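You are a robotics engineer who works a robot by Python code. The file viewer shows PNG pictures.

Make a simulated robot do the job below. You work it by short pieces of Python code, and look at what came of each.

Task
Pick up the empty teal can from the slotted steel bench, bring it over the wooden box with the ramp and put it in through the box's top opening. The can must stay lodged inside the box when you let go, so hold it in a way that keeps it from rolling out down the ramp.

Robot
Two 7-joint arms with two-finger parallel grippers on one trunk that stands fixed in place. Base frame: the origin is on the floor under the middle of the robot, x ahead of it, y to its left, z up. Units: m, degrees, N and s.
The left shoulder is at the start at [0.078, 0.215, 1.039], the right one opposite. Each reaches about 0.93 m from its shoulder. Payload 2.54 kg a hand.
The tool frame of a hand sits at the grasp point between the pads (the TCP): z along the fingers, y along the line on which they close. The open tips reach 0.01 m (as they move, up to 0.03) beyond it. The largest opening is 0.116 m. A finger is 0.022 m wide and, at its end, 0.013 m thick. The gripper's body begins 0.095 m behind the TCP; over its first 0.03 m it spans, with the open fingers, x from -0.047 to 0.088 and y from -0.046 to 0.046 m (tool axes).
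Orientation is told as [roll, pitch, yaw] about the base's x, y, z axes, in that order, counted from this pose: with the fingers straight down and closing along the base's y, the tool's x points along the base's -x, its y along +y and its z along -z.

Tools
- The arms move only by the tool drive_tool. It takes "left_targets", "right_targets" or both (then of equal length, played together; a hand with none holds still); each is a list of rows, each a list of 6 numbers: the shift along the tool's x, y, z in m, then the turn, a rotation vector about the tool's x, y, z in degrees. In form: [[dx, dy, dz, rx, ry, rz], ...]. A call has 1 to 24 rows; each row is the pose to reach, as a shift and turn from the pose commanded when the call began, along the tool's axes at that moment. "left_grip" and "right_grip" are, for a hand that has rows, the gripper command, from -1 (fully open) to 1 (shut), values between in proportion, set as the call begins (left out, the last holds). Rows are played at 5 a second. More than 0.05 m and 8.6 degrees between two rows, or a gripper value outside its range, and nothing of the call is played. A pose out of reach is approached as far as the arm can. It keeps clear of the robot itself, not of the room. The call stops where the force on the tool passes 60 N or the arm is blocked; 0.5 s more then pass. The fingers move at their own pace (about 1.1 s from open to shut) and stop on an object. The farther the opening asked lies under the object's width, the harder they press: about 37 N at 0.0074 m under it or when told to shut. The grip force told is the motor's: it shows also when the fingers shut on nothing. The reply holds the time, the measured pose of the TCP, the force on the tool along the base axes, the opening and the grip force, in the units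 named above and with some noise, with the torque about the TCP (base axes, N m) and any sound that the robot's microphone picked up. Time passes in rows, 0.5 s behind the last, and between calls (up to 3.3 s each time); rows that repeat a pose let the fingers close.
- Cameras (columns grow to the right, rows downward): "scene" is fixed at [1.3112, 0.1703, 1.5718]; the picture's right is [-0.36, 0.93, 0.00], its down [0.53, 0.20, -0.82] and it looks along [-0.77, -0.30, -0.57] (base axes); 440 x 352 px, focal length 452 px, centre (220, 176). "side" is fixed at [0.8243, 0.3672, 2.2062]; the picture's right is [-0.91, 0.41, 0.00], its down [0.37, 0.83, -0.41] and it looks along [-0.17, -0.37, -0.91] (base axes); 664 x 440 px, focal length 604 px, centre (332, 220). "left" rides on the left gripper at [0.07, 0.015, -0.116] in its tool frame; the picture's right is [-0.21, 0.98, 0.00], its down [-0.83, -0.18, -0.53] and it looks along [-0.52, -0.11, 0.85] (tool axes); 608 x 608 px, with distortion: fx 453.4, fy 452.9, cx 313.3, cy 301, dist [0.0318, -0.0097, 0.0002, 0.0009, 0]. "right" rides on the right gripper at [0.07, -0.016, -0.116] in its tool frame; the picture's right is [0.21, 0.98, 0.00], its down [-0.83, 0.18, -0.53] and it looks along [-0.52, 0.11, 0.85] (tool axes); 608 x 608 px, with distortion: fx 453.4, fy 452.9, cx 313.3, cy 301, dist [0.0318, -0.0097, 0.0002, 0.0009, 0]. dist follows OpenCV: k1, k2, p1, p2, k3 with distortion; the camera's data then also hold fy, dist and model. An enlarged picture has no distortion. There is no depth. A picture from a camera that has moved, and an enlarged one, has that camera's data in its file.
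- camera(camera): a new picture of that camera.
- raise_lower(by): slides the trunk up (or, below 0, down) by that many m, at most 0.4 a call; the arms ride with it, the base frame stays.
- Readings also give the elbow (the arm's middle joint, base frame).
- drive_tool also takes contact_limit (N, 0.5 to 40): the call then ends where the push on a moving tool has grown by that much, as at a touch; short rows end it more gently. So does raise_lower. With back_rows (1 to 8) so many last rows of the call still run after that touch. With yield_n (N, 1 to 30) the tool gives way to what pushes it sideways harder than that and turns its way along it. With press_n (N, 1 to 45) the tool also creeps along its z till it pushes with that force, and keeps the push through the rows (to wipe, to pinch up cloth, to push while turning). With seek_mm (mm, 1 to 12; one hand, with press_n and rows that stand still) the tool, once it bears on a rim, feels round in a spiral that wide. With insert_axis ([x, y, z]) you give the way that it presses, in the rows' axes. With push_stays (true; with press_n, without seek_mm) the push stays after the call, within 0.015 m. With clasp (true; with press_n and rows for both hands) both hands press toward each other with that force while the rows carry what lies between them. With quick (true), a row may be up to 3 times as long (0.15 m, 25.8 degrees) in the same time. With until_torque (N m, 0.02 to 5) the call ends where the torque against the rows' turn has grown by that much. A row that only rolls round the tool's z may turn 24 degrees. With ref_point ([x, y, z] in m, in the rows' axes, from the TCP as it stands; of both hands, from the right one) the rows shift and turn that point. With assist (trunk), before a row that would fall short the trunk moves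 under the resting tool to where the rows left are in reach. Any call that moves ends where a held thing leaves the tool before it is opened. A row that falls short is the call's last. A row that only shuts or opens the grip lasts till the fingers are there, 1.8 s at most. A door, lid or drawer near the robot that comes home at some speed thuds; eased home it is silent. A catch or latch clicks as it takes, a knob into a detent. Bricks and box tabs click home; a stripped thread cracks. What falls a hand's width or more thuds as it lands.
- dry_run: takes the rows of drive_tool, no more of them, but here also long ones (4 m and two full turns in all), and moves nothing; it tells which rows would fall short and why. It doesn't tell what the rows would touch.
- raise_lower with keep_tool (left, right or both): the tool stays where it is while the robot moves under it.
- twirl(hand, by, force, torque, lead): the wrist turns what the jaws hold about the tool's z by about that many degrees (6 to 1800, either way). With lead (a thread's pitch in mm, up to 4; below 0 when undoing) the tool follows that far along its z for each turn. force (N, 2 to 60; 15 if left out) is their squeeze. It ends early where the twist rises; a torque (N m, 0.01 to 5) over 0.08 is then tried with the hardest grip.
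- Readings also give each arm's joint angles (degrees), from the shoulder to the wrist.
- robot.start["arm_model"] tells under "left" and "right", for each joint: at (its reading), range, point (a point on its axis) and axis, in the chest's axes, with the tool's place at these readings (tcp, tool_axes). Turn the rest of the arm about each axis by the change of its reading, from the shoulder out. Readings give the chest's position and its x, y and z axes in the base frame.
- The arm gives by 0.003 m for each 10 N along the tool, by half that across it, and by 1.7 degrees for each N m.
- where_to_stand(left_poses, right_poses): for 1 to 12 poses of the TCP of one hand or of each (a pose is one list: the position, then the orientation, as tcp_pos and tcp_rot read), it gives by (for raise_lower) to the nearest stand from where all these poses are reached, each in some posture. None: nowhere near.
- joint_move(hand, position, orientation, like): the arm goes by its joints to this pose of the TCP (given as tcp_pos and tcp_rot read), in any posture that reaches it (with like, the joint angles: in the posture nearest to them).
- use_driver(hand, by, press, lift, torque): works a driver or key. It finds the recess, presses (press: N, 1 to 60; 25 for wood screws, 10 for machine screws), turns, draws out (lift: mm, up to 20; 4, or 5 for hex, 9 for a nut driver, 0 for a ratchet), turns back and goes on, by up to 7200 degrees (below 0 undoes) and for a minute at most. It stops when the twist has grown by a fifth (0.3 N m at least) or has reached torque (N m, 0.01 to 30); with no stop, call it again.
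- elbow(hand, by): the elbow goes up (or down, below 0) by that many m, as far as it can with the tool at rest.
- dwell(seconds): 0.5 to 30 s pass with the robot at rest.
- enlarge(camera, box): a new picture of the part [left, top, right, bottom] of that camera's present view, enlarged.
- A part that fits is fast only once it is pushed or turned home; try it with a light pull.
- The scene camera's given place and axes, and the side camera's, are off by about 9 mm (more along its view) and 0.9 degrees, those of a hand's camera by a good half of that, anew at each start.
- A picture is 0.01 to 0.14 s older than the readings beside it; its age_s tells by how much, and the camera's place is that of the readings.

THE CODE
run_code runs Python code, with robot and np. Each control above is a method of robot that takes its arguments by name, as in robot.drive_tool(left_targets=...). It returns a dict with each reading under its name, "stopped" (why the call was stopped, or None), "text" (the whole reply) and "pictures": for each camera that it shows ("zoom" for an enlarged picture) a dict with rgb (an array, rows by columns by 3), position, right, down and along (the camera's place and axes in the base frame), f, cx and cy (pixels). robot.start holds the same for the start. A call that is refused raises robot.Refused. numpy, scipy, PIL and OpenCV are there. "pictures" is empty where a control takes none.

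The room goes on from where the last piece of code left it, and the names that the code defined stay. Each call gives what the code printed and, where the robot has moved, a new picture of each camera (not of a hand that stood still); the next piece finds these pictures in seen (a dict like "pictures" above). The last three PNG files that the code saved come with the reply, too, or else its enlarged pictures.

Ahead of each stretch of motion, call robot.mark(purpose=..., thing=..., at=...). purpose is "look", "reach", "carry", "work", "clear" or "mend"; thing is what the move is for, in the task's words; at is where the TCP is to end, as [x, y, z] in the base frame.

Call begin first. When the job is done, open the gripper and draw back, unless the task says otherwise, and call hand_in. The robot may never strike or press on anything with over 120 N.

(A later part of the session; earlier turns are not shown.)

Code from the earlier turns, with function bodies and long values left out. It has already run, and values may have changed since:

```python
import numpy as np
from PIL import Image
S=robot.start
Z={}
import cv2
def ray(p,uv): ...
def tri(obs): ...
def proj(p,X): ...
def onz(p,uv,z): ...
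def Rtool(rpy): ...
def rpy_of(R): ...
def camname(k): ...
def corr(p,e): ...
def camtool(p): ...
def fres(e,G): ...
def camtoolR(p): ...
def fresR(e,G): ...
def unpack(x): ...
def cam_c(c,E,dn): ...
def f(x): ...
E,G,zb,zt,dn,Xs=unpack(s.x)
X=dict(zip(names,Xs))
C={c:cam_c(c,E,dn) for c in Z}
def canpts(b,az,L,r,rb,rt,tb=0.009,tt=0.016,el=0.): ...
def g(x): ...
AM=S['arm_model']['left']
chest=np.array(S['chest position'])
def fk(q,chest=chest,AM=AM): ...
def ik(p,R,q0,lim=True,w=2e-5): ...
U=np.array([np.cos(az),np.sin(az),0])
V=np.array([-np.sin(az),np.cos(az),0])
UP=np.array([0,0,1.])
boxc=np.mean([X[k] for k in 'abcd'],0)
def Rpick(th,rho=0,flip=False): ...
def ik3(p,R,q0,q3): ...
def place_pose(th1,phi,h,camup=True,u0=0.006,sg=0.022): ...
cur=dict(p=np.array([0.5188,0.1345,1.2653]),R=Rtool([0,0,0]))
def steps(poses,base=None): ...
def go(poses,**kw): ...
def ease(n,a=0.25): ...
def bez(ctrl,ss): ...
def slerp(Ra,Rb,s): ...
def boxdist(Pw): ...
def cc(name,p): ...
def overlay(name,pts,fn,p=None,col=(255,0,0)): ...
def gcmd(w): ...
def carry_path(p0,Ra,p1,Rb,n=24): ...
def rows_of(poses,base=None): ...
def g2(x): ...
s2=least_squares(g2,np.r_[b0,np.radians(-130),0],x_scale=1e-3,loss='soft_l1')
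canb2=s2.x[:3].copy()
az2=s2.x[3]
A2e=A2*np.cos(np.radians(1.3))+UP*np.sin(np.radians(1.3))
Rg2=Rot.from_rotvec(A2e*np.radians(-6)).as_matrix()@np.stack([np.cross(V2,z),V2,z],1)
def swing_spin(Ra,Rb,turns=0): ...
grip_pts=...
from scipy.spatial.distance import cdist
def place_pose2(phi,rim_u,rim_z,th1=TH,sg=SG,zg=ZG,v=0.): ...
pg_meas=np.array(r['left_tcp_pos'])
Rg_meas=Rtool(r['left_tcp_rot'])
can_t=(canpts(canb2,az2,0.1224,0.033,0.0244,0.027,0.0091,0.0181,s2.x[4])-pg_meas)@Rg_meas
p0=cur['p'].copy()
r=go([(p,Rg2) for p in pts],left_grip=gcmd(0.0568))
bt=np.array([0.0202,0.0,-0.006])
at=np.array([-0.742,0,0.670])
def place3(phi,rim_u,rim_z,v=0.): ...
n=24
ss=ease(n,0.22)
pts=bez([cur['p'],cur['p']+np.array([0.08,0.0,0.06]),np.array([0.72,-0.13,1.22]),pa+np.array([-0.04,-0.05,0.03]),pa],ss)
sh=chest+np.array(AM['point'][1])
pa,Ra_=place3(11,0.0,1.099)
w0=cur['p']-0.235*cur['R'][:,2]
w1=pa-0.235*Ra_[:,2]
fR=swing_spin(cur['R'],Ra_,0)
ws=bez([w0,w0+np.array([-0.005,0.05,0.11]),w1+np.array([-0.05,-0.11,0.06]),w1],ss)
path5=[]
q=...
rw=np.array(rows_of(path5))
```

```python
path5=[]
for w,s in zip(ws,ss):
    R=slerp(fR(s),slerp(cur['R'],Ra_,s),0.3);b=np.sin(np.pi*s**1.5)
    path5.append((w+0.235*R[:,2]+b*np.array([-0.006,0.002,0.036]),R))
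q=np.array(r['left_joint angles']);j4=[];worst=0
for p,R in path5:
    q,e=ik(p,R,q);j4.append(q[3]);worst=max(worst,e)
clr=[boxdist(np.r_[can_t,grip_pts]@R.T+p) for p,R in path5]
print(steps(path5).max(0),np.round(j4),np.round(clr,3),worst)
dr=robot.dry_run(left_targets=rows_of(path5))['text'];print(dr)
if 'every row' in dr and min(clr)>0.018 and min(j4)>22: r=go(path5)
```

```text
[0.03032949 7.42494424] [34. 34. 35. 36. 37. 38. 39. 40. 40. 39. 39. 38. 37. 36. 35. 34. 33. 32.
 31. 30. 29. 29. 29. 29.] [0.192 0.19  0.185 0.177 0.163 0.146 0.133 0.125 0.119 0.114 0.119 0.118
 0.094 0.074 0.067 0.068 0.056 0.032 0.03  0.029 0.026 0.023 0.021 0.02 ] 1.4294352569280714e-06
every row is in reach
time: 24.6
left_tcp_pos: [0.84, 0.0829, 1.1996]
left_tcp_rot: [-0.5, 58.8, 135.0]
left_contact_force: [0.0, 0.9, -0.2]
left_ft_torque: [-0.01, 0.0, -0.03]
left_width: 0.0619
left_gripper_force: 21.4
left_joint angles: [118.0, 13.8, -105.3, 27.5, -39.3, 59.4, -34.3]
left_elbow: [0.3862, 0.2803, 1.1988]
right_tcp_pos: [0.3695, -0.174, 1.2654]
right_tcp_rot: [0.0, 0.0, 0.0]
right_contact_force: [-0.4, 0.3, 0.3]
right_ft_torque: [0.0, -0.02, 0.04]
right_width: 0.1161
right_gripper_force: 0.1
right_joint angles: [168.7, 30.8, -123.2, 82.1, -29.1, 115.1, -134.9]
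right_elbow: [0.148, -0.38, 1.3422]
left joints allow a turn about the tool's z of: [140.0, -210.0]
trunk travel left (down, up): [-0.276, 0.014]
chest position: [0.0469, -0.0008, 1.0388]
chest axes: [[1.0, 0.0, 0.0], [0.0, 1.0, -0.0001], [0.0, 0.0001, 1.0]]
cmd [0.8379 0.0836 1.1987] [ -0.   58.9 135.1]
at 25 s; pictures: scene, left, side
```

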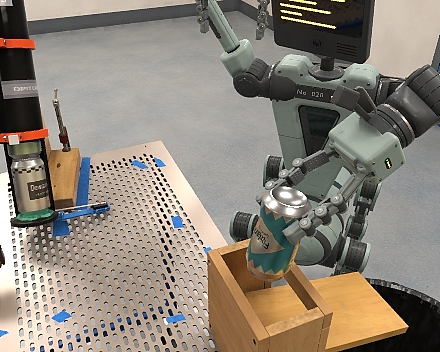

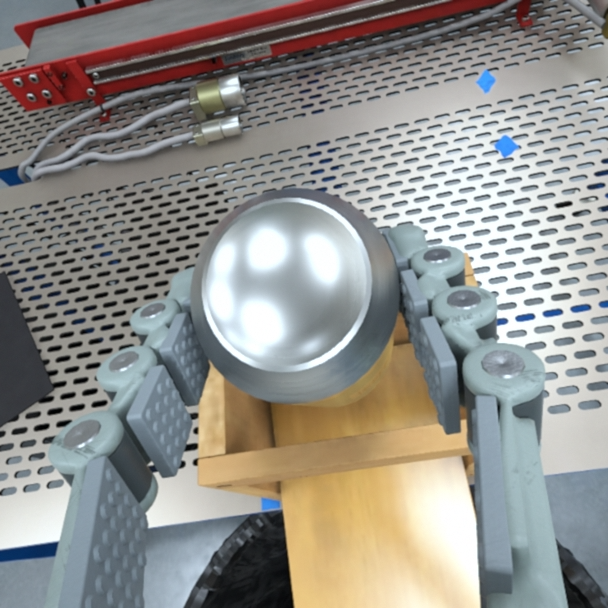

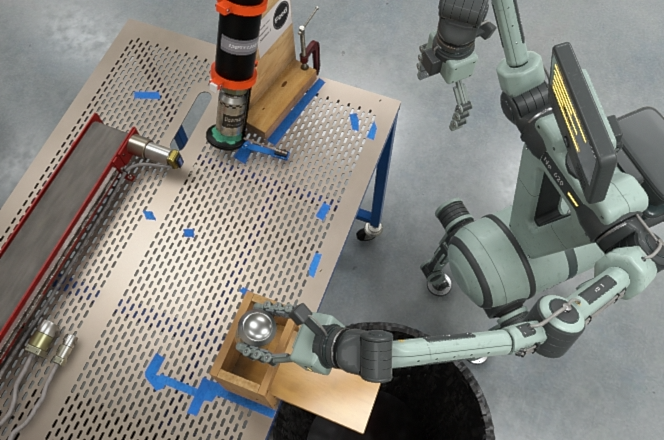

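```python
Z['side_a']=robot.enlarge(camera='side',box=[190,285,350,391])['pictures']['zoom']
Z['scene_a']=robot.enlarge(camera='scene',box=[205,178,350,294])['pictures']['zoom']
Z['left_a']=robot.camera(camera='left')['pictures']['left']
Z['right_a']=robot.camera(camera='right')['pictures']['right']
pm=np.array(r['left_tcp_pos']);Rm_=Rtool(r['left_tcp_rot'])
def draw(c,pts,fn,sc=2):
    C[c]=corr(Z[c],E[camname(c)])
    im=cv2.resize(Z[c]['rgb'],None,fx=sc,fy=sc,interpolation=cv2.INTER_CUBIC)
    if pts is not None:
        for u in proj(C[c],pts): cv2.circle(im,tuple(int(round((v)*sc)) for v in u),1,(255,0,0),-1)
    for k in 'ABCDabcd':
        u=proj(C[c],X[k])[0];cv2.circle(im,tuple(int(round(v*sc)) for v in u),3,(0,255,0),-1)
    Image.fromarray(im).save(fn)
for c in ['side_a','scene_a','left_a']: draw(c,can_t@Rm_.T+pm,c+'.png')
```

```text
at 25 s; pictures: side_a.png, scene_a.png, left_a.png
```

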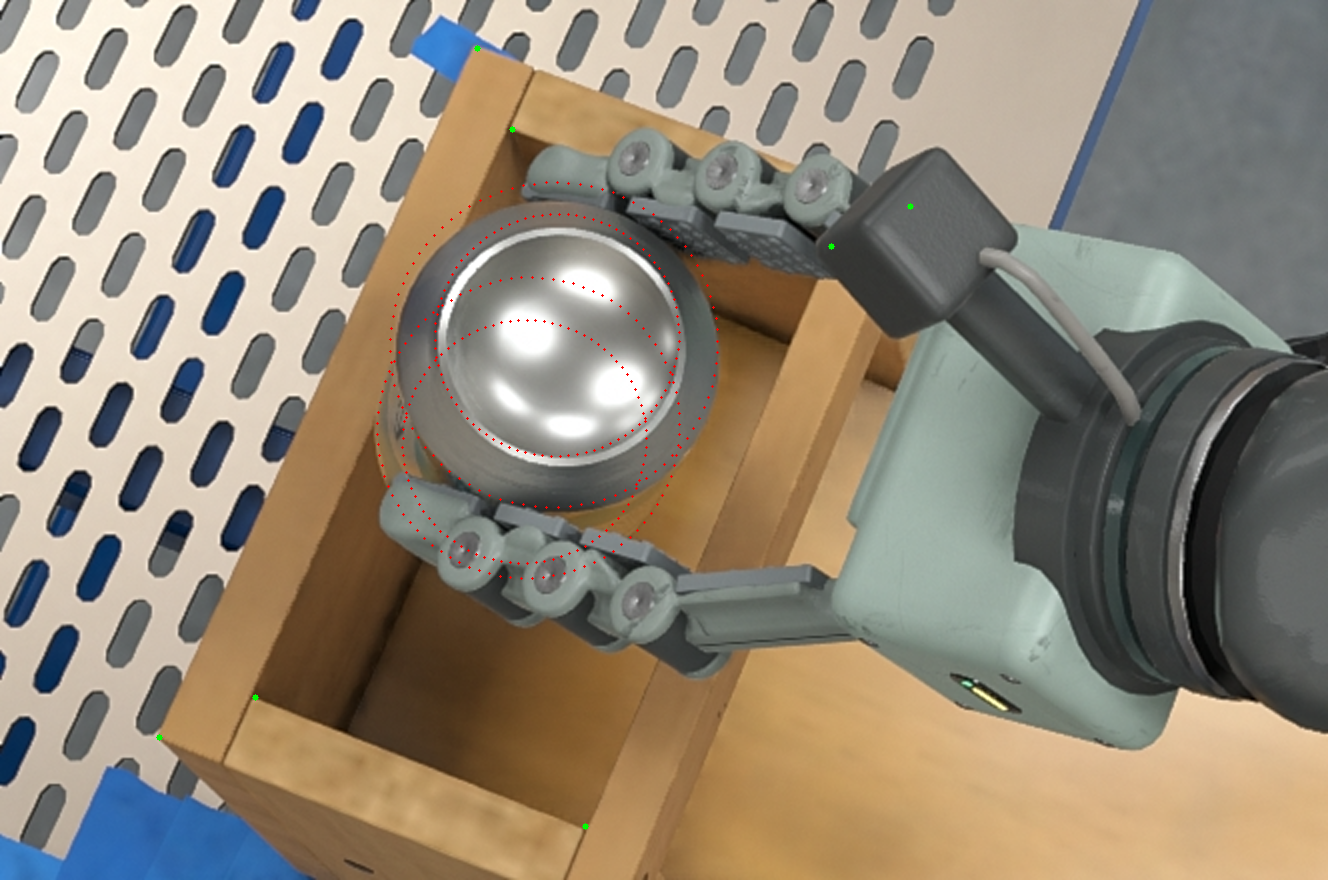

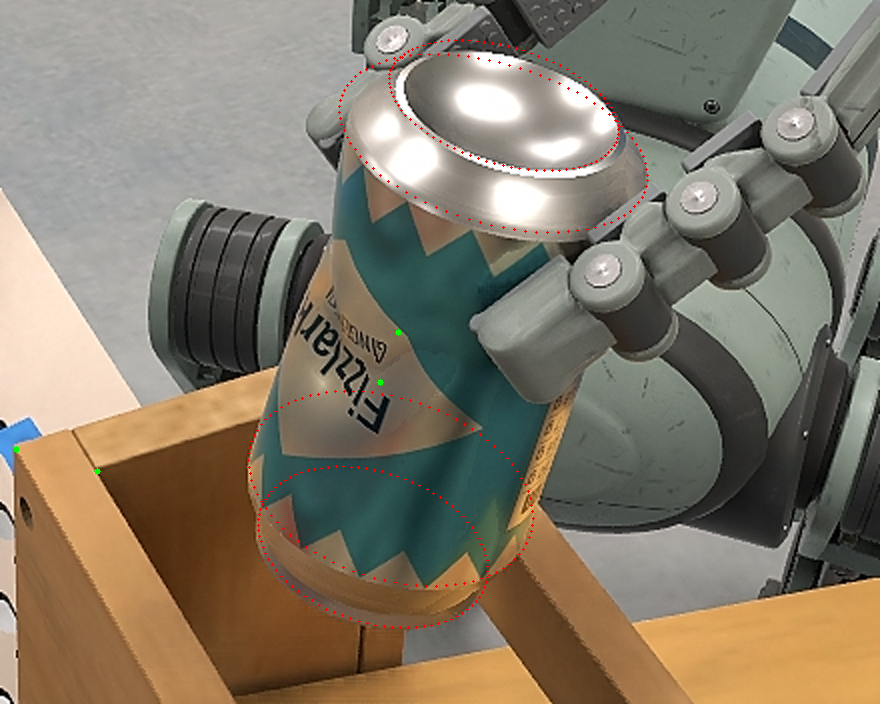

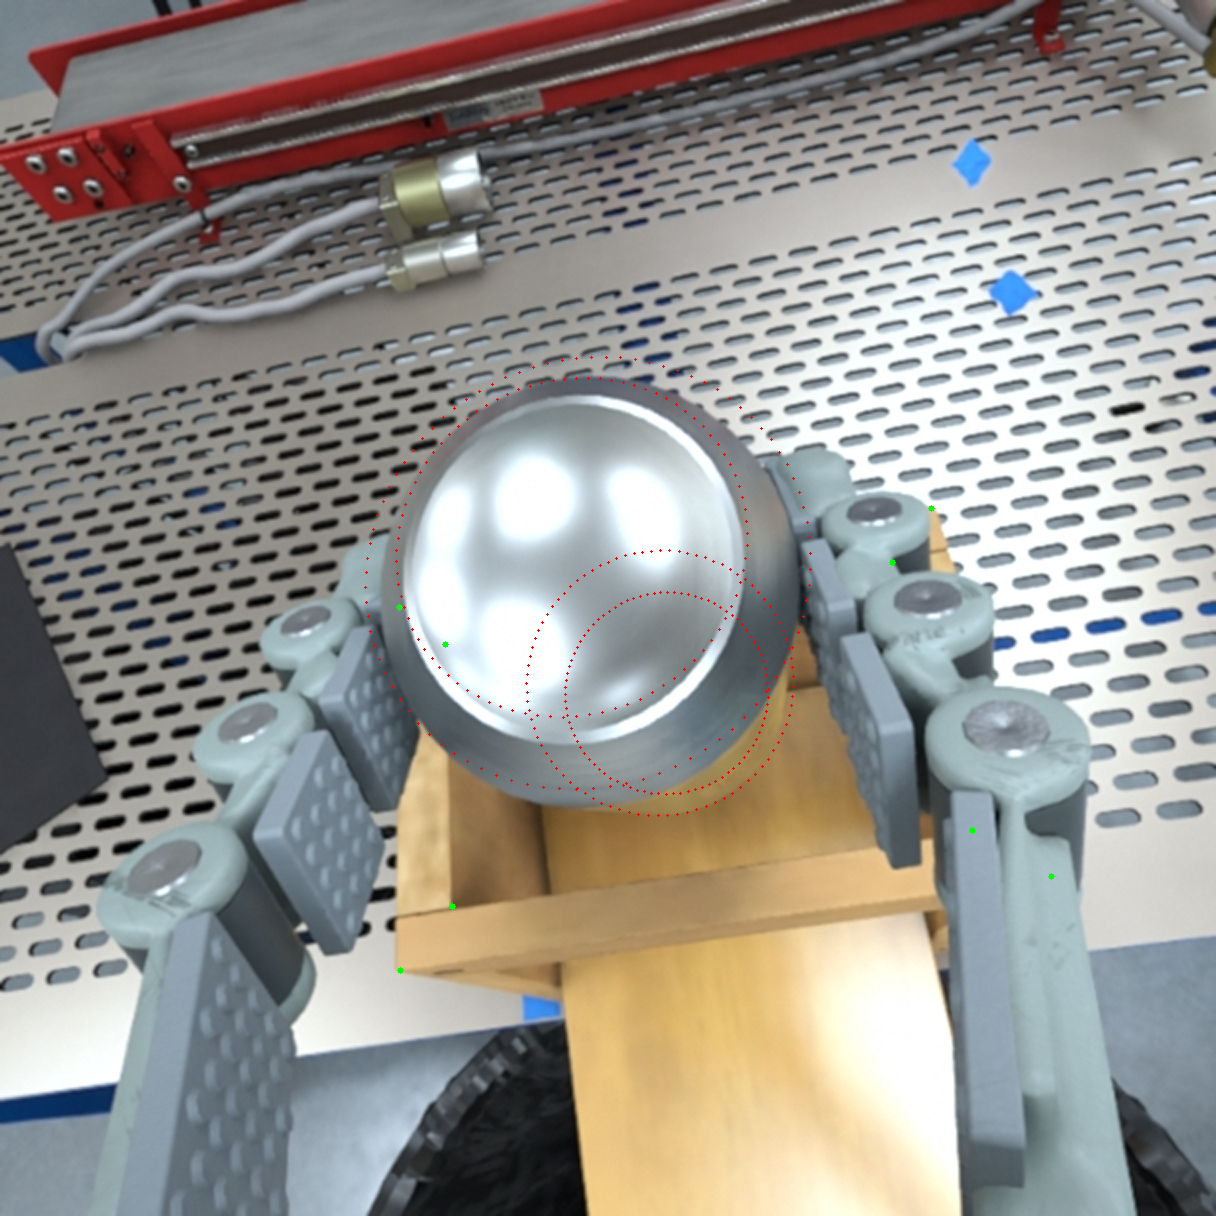

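```python
cps=np.mean([robot.camera(camera='left')['pictures']['left']['position'] for _ in range(3)],0)
print('tcp from camera',(cps-Rm_@np.array([0.07,0.0155,-0.116])).round(4),pm,cur['p'].round(4))
off=np.array([0.0015,-0.0005,0.0007])
def gaps(p,R):
    a=R@at;b=p+R@(bt+np.array([-0.0014,0,-0.0016]));rim=p+R@(bt+at*0.1224);a=(rim-b)/np.linalg.norm(rim-b)
    nrm=U-a*(a@U);nrm/=np.linalg.norm(nrm)
    hs=np.linspace(0,0.1224,120);rad=np.interp(hs,[0,0.009,0.104,0.116,0.1224],[0.0244,0.033,0.033,0.027,0.027])
    bk=b+hs[:,None]*a+rad[:,None]*nrm;fr=b+hs[:,None]*a-rad[:,None]*nrm
    gb=[0.0404-(x-boxc)@U for x in bk if x[2]<boxc[2]];gf=[(x-boxc)@U+0.0404 for x in fr if 1.043<x[2]<boxc[2]]
    fl=min(x[2]-(0.970+0.2035*((x-boxc)@U)) for x in np.r_[bk,fr])
    fe=np.array([p+R@[-0.012,0,z] for z in np.linspace(-0.09,0.027,100)]);uu=(fe-boxc)@U
    fb=(fe[(uu<-0.04)&(uu>-0.056),2]-boxc[2]).min()
    return np.round([min(gb,default=np.nan)*1e3,min(gf,default=np.nan)*1e3,fl*1e3,fb*1e3],1)
zs=[1.095,1.085,1.075,1.065,1.055,1.045,1.035,1.025,1.015,1.005,0.995,0.990,0.9855,0.982,0.9795,0.9775,0.976,0.9745,0.973,0.9715,0.970]
path6=[]
for zz in zs:
    phi=np.interp(zz,[0.99,1.03,1.099],[4.5,6.5,11]);ru=np.interp(zz,[0.974,1.03,1.06,1.099],[0.0055,0.004,0.0025,0.0014])
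    p,R=place3(phi,ru,zz);print(zz,'back,front,floor,finger',gaps(p,R));path6.append((p-off,R))
print(robot.dry_run(left_targets=rows_of(path6))['text'])
```

```text
tcp from camera [0.8395 0.0828 1.1999] [0.84   0.0829 1.1996] [0.8379 0.0836 1.1987]
1.095 back,front,floor,finger [  nan   nan 124.6 115.4]
1.085 back,front,floor,finger [  nan   nan 114.5 107.1]
1.075 back,front,floor,finger [  nan  15.4 104.1  98.2]
1.065 back,front,floor,finger [11.4 10.4 93.7 89.4]
1.055 back,front,floor,finger [ 9.7  6.8 83.3 81.2]
1.045 back,front,floor,finger [ 7.2  6.2 72.9 73. ]
1.035 back,front,floor,finger [ 6.5  5.6 62.5 64.2]
1.025 back,front,floor,finger [ 5.9  5.2 52.1 56. ]
1.015 back,front,floor,finger [ 5.4  4.7 41.8 47.1]
1.005 back,front,floor,finger [ 4.9  4.4 31.5 38.2]
0.995 back,front,floor,finger [ 4.5  4.3 21.3 30. ]
0.99 back,front,floor,finger [ 4.3  4.3 16.1 25.2]
0.9855 back,front,floor,finger [ 4.1  4.  11.6 20.7]
0.982 back,front,floor,finger [ 4.   3.8  8.1 17.9]
0.9795 back,front,floor,finger [ 4.   3.6  5.5 15.4]
0.9775 back,front,floor,finger [ 3.9  3.5  3.5 13.4]
0.976 back,front,floor,finger [ 3.9  3.3  2.  11.9]
0.9745 back,front,floor,finger [ 3.8  3.3  0.5 10.4]
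0.973 back,front,floor,finger [ 3.8  3.1 -1.   8.9]
0.9715 back,front,floor,finger [ 3.8  3.  -2.5  7.4]
0.97 back,front,floor,finger [ 3.8  2.8 -4.   5.9]
every row is in reach
at 25 s; pictures: scene, side
```

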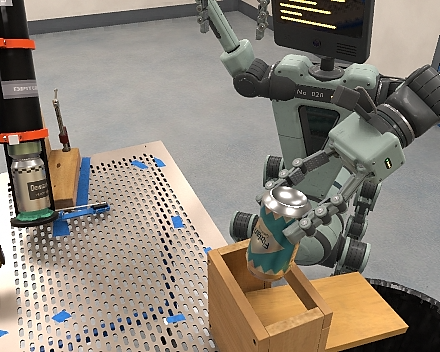

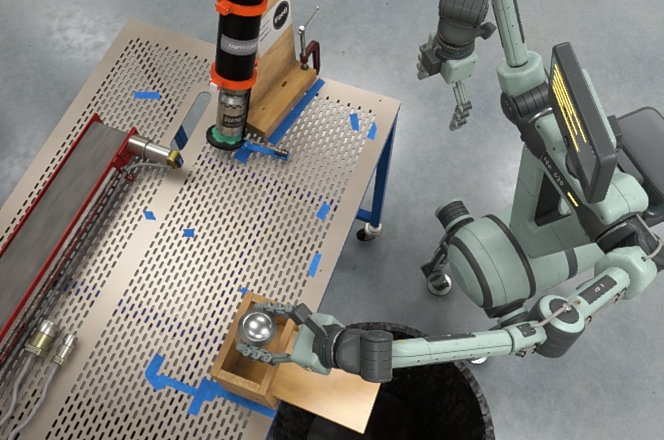

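```python
robot.mark(purpose='carry',thing='empty teal can',at=place3(4.5,0.0055,0.974)[0].round(4).tolist())
r=go(path6,contact_limit=2.5)
pm=np.array(r['left_tcp_pos']);Rm_=Rtool(r['left_tcp_rot']);print(gaps(pm,Rm_))
Z['side_p']=robot.enlarge(camera='side',box=[190,285,350,391])['pictures']['zoom']
Z['scene_p']=robot.enlarge(camera='scene',box=[200,222,355,346])['pictures']['zoom']
```

```text
time: 30.8
left_tcp_pos: [0.8503, 0.0731, 1.0812]
left_tcp_rot: [-0.4, 52.4, 134.6]
left_contact_force: [-0.8, -0.6, 1.3]
left_ft_torque: [-0.01, -0.07, 0.0]
left_width: 0.0619
left_gripper_force: 21.2
left_joint angles: [112.8, 16.2, -111.6, 37.2, -39.0, 52.3, -33.6]
left_elbow: [0.3955, 0.297, 1.1614]
right_tcp_pos: [0.3693, -0.174, 1.2655]
right_tcp_rot: [0.0, 0.0, 0.0]
right_contact_force: [0.2, -0.7, -0.6]
right_ft_torque: [0.01, 0.02, 0.0]
right_width: 0.1161
right_gripper_force: 0.1
right_joint angles: [168.7, 30.7, -123.2, 81.9, -29.1, 115.2, -134.9]
right_elbow: [0.1484, -0.3792, 1.3389]
left joints allow a turn about the tool's z of: [140.0, -220.0]
trunk travel left (down, up): [-0.275, 0.014]
chest position: [0.0476, -0.0004, 1.0389]
chest axes: [[1.0, 0.0, 0.0002], [0.0, 1.0, 0.0], [-0.0002, 0.0, 1.0]]
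stopped in row 18 (left hand): the force on the tool changed by as much as was asked; the commanded pose now lies on the row's line, as far along as the tool got
cmd [0.8503 0.0731 1.0812] [ -0.4  52.4 134.6]
[ 4.7  2.9  5.1 14.1]
at 31 s; pictures: scene, left, side, 090_zoom.png, 091_zoom.png
```

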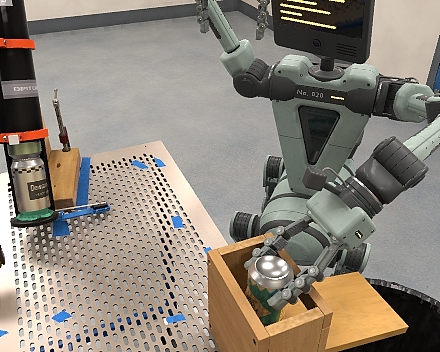

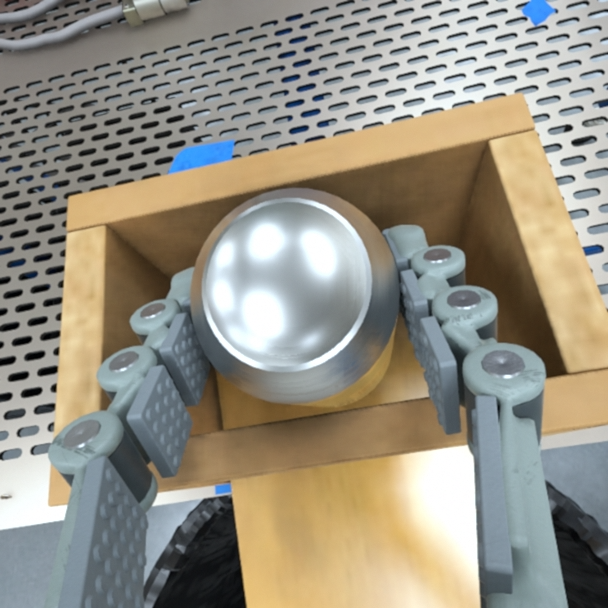

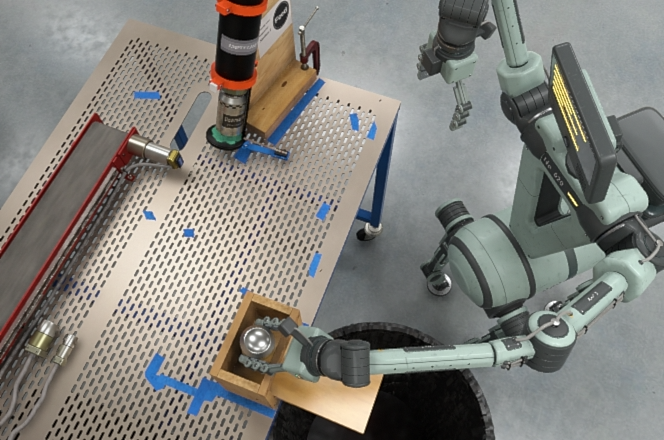

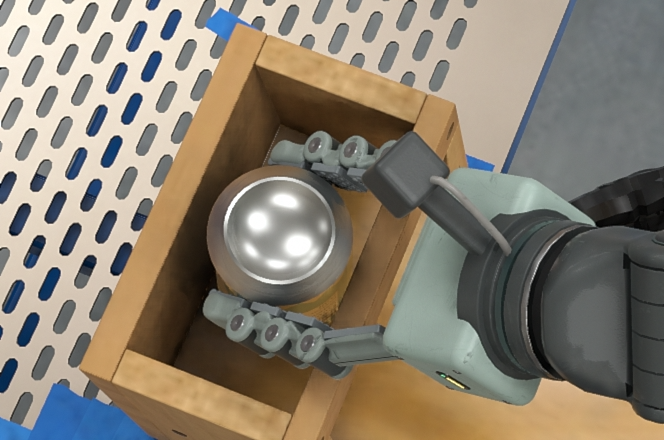

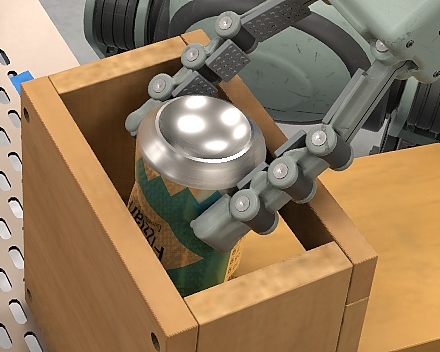

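```python
p0=cur['p'].copy();Rr=cur['R'].copy()
pend=p0-Rr[:,2]*0.11+UP*0.055
robot.mark(purpose='clear',thing='empty teal can',at=pend.round(4).tolist())
print('v',(p0-boxc)@V)
r=go([(p0,Rr)],left_grip=gcmd(0.085))
```

```text
v 0.0013453701280379375
time: 31.8
left_tcp_pos: [0.8515, 0.0712, 1.079]
left_tcp_rot: [-0.4, 52.4, 134.6]
left_contact_force: [0.0, 0.3, -0.2]
left_mean force: [0.0, 0.45, 0.18]
left_ft_torque: [-0.01, -0.02, -0.01]
left_width: 0.0848
left_gripper_force: 0.1
left_joint angles: [112.7, 16.1, -111.7, 37.3, -39.0, 52.2, -33.5]
left_elbow: [0.3961, 0.293, 1.164]
right_tcp_pos: [0.3696, -0.1741, 1.2654]
right_tcp_rot: [0.0, 0.0, 0.0]
right_contact_force: [-0.5, 0.1, 0.1]
right_mean force: [0.22, 0.03, 0.1]
right_ft_torque: [-0.01, 0.03, -0.02]
right_width: 0.1161
right_gripper_force: 0.0
right_joint angles: [168.7, 30.7, -123.2, 81.9, -29.1, 115.2, -134.9]
right_elbow: [0.1484, -0.3792, 1.3389]
left joints allow a turn about the tool's z of: [140.0, -220.0]
trunk travel left (down, up): [-0.275, 0.014]
chest position: [0.0479, -0.0004, 1.0389]
chest axes: [[1.0, 0.0, -0.0001], [0.0, 1.0, 0.0], [0.0001, 0.0, 1.0]]
cmd [0.8503 0.0731 1.0812] [ -0.4  52.4 134.6]
at 32 s; pictures: scene, left, side
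```

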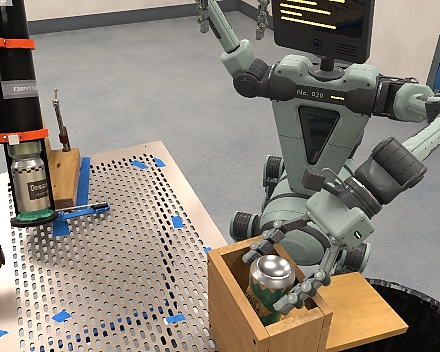

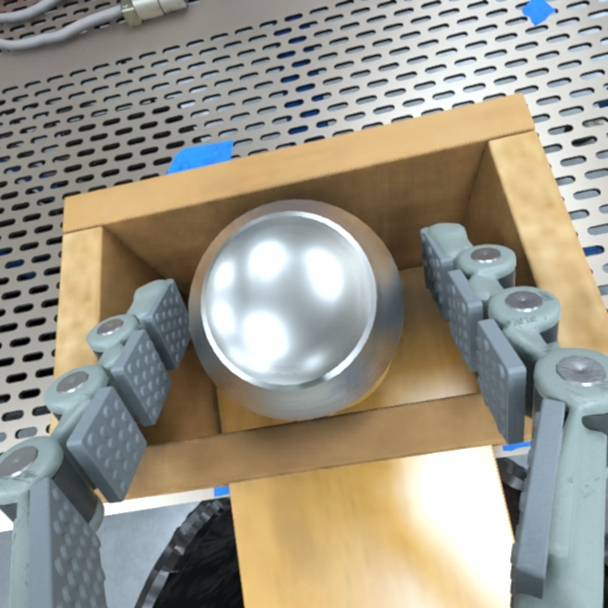

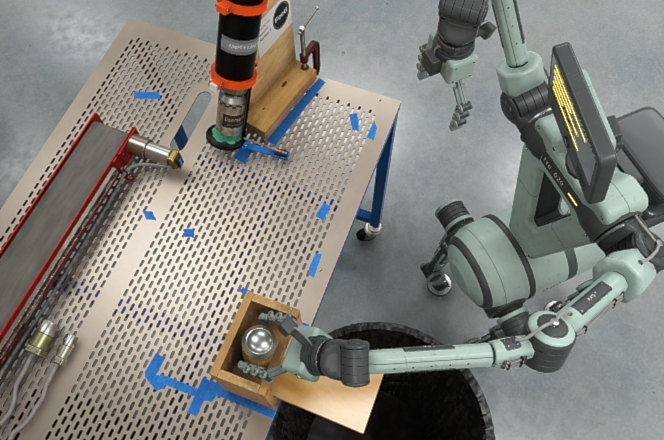

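```python
pend=p0-U*0.13+UP*0.11+np.array([-0.02,0,0])
pts=bez([p0,p0-U*0.025+UP*0.055,p0-U*0.06+UP*0.09,pend],ease(10,0.3))
path7=[(p,Rr) for p in pts]
dr=robot.dry_run(left_targets=rows_of(path7))['text'];print(dr,(pts-p0).round(3))
if 'every row' in dr:
    robot.mark(purpose='clear',thing='empty teal can',at=pend.round(4).tolist())
    r=go(path7[:5])
    if r['stopped'] is None: r=go(path7[5:],left_grip=-1)
Z['scene_e']=robot.enlarge(camera='scene',box=[200,222,355,346])['pictures']['zoom']
Z['side_e']=robot.enlarge(camera='side',box=[190,285,350,391])['pictures']['zoom']
```

```text
every row is in reach [[-0.001  0.001  0.004]
 [-0.006  0.006  0.016]
 [-0.014  0.014  0.036]
 [-0.027  0.026  0.056]
 [-0.043  0.039  0.074]
 [-0.061  0.054  0.088]
 [-0.08   0.069  0.099]
 [-0.098  0.082  0.105]
 [-0.108  0.089  0.109]
 [-0.112  0.092  0.11 ]]
time: 33.2
left_tcp_pos: [0.8072, 0.1146, 1.1554]
left_tcp_rot: [0.2, 52.4, 135.3]
left_contact_force: [0.1, 1.0, -0.2]
left_ft_torque: [0.0, 0.07, 0.02]
left_width: 0.0848
left_gripper_force: 0.2
left_joint angles: [121.6, 23.6, -111.5, 45.5, -40.5, 57.4, -29.0]
left_elbow: [0.3612, 0.3393, 1.2053]
right_tcp_pos: [0.3697, -0.1741, 1.2653]
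right_tcp_rot: [0.1, 0.0, 0.0]
right_contact_force: [0.6, 0.0, 0.6]
right_ft_torque: [-0.03, 0.0, 0.0]
right_width: 0.1161
right_gripper_force: 0.0
right_joint angles: [168.6, 30.8, -123.1, 81.9, -29.1, 115.2, -134.9]
right_elbow: [0.1484, -0.3792, 1.3389]
left joints allow a turn about the tool's z of: [150.0, -210.0]
trunk travel left (down, up): [-0.275, 0.014]
chest position: [0.048, -0.0004, 1.0388]
chest axes: [[1.0, 0.0, -0.0002], [0.0, 1.0, 0.0], [0.0002, 0.0, 1.0]]
cmd [0.8078 0.1121 1.1552] [ -0.4  52.4 134.6]
time: 34.6
left_tcp_pos: [0.7382, 0.1633, 1.1908]
left_tcp_rot: [0.2, 52.4, 135.3]
left_contact_force: [0.0, 0.2, 0.1]
left_ft_torque: [0.0, 0.0, -0.01]
left_width: 0.1159
left_gripper_force: 0.0
left_joint angles: [131.6, 36.1, -114.4, 62.5, -41.8, 58.1, -24.2]
left_elbow: [0.304, 0.407, 1.2272]
right_tcp_pos: [0.3694, -0.174, 1.2655]
right_tcp_rot: [0.0, 0.0, 0.0]
right_contact_force: [-0.8, 0.0, 0.2]
right_ft_torque: [0.04, -0.04, -0.01]
right_width: 0.1161
right_gripper_force: 0.1
right_joint angles: [168.6, 30.7, -123.1, 81.9, -29.1, 115.3, -134.9]
right_elbow: [0.1511, -0.3779, 1.3399]
left joints allow a turn about the tool's z of: [150.0, -210.0]
trunk travel left (down, up): [-0.275, 0.014]
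chest position: [0.0477, -0.0004, 1.0386]
chest axes: [[1.0, 0.0, 0.0002], [0.0, 1.0, 0.0], [-0.0002, 0.0, 1.0]]
cmd [0.7382 0.1649 1.1912] [ -0.4  52.4 134.6]
at 35 s; pictures: scene, left, side, 098_zoom.png, 099_zoom.png
```

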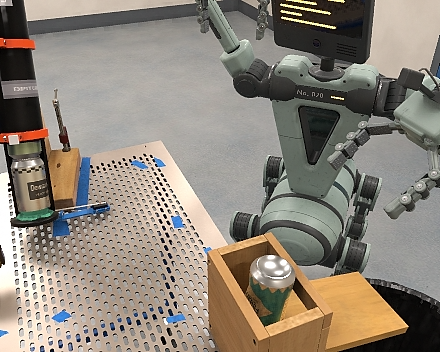

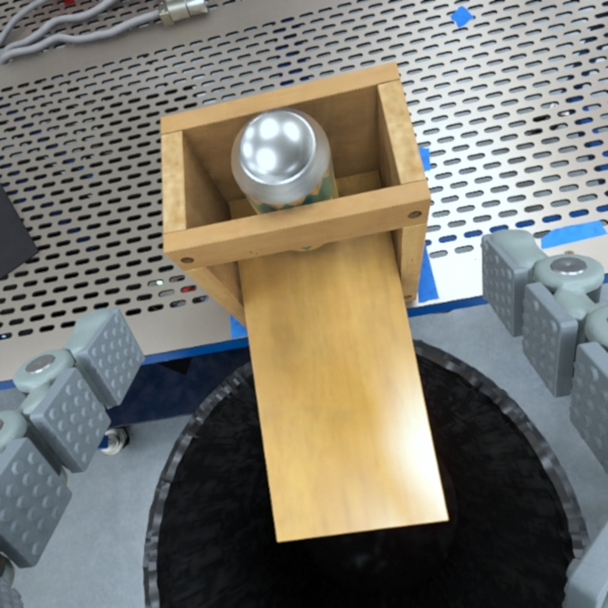

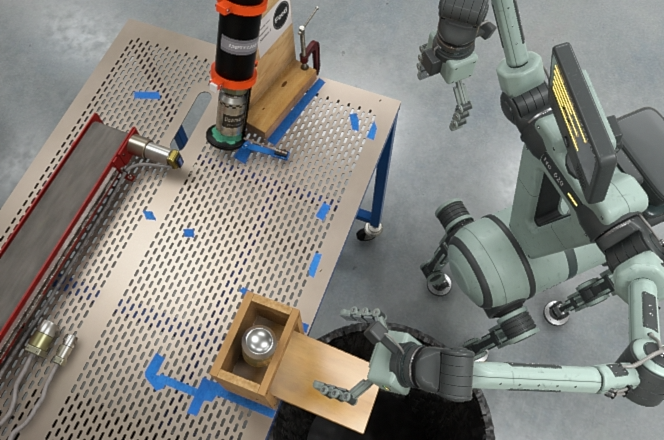

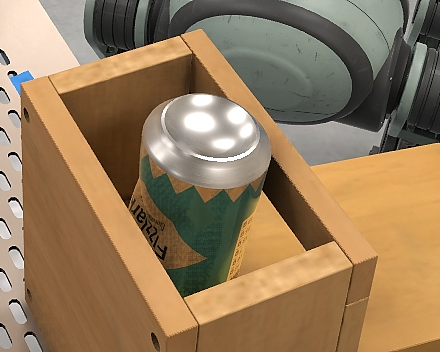

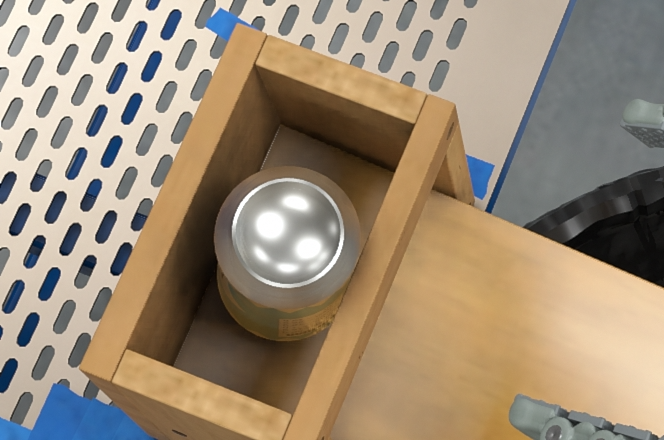

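```python
b4=robot.enlarge(camera='left',box=[200,90,380,270])['pictures']['zoom']['rgb']
d=robot.dwell(seconds=3);print(d['time'],d.get('heard'))
af=robot.enlarge(camera='left',box=[200,90,380,270])['pictures']['zoom']['rgb']
Image.fromarray(np.hstack([b4,af])).save('creep.png')
e2=robot.enlarge(camera='side',box=[190,285,350,391])['pictures']['zoom']['rgb']
gr=lambda im:cv2.cvtColor(im,cv2.COLOR_RGB2GRAY).astype(np.float32)
print(cv2.phaseCorrelate(gr(Z['side_e']['rgb'])[170:298,225:353].copy(),gr(e2)[170:298,225:353].copy()))
Image.fromarray(np.hstack([S['pictures']['side']['rgb'][:,:420],robot.camera(camera='side')['pictures']['side']['rgb'][:,:420]])).save('cmp.png')
top_,res=tri([(corr(Z['side_e'],E['side']),(288,232)),(corr(Z['scene_e'],E['scene']),(209,127))]);print('upper end',top_-boxc,res)
```

```text
37.6 None
((-0.008483690415360456, 0.012822616872604442), 1.0021661701612175)
upper end [-0.00668611  0.00771743  0.02281964] [0.0002, 0.0002]
at 38 s; pictures: scene, side, creep.png, cmp.png
```

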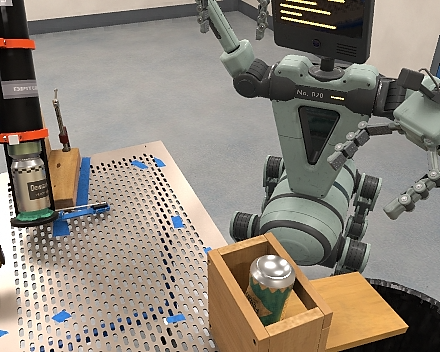

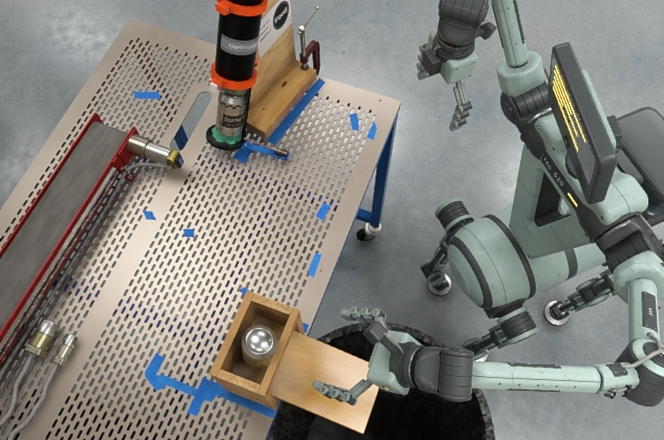

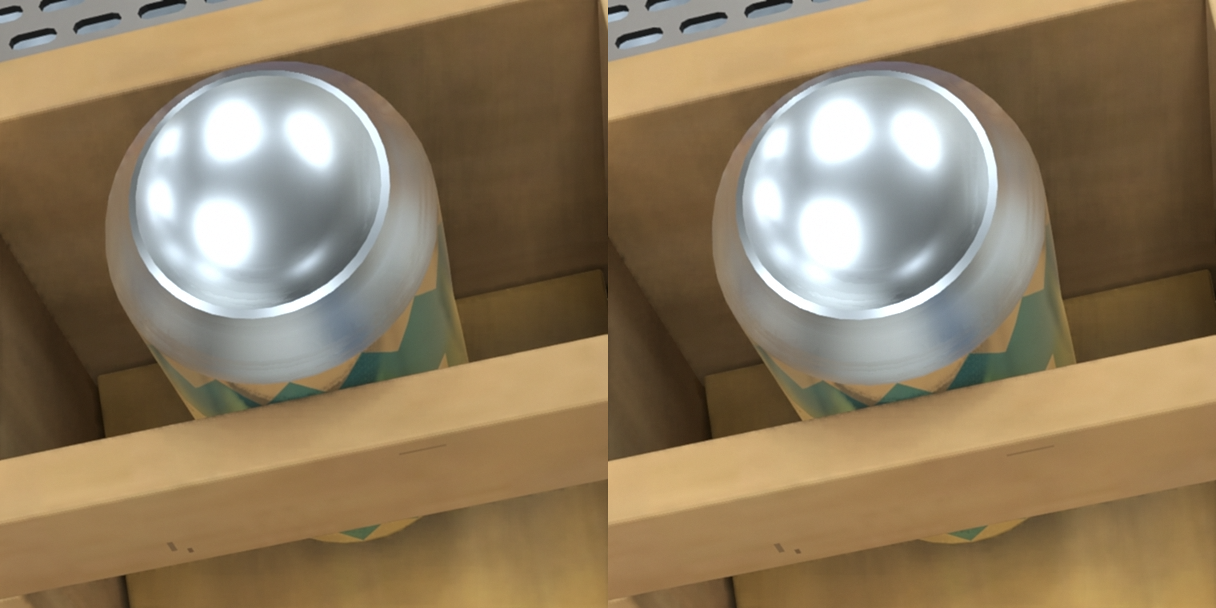

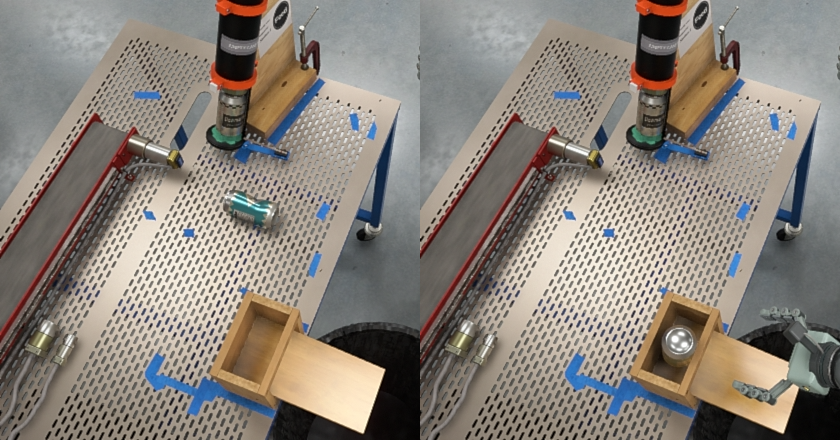

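Request:
hand_in()

```text
Handed in.
```

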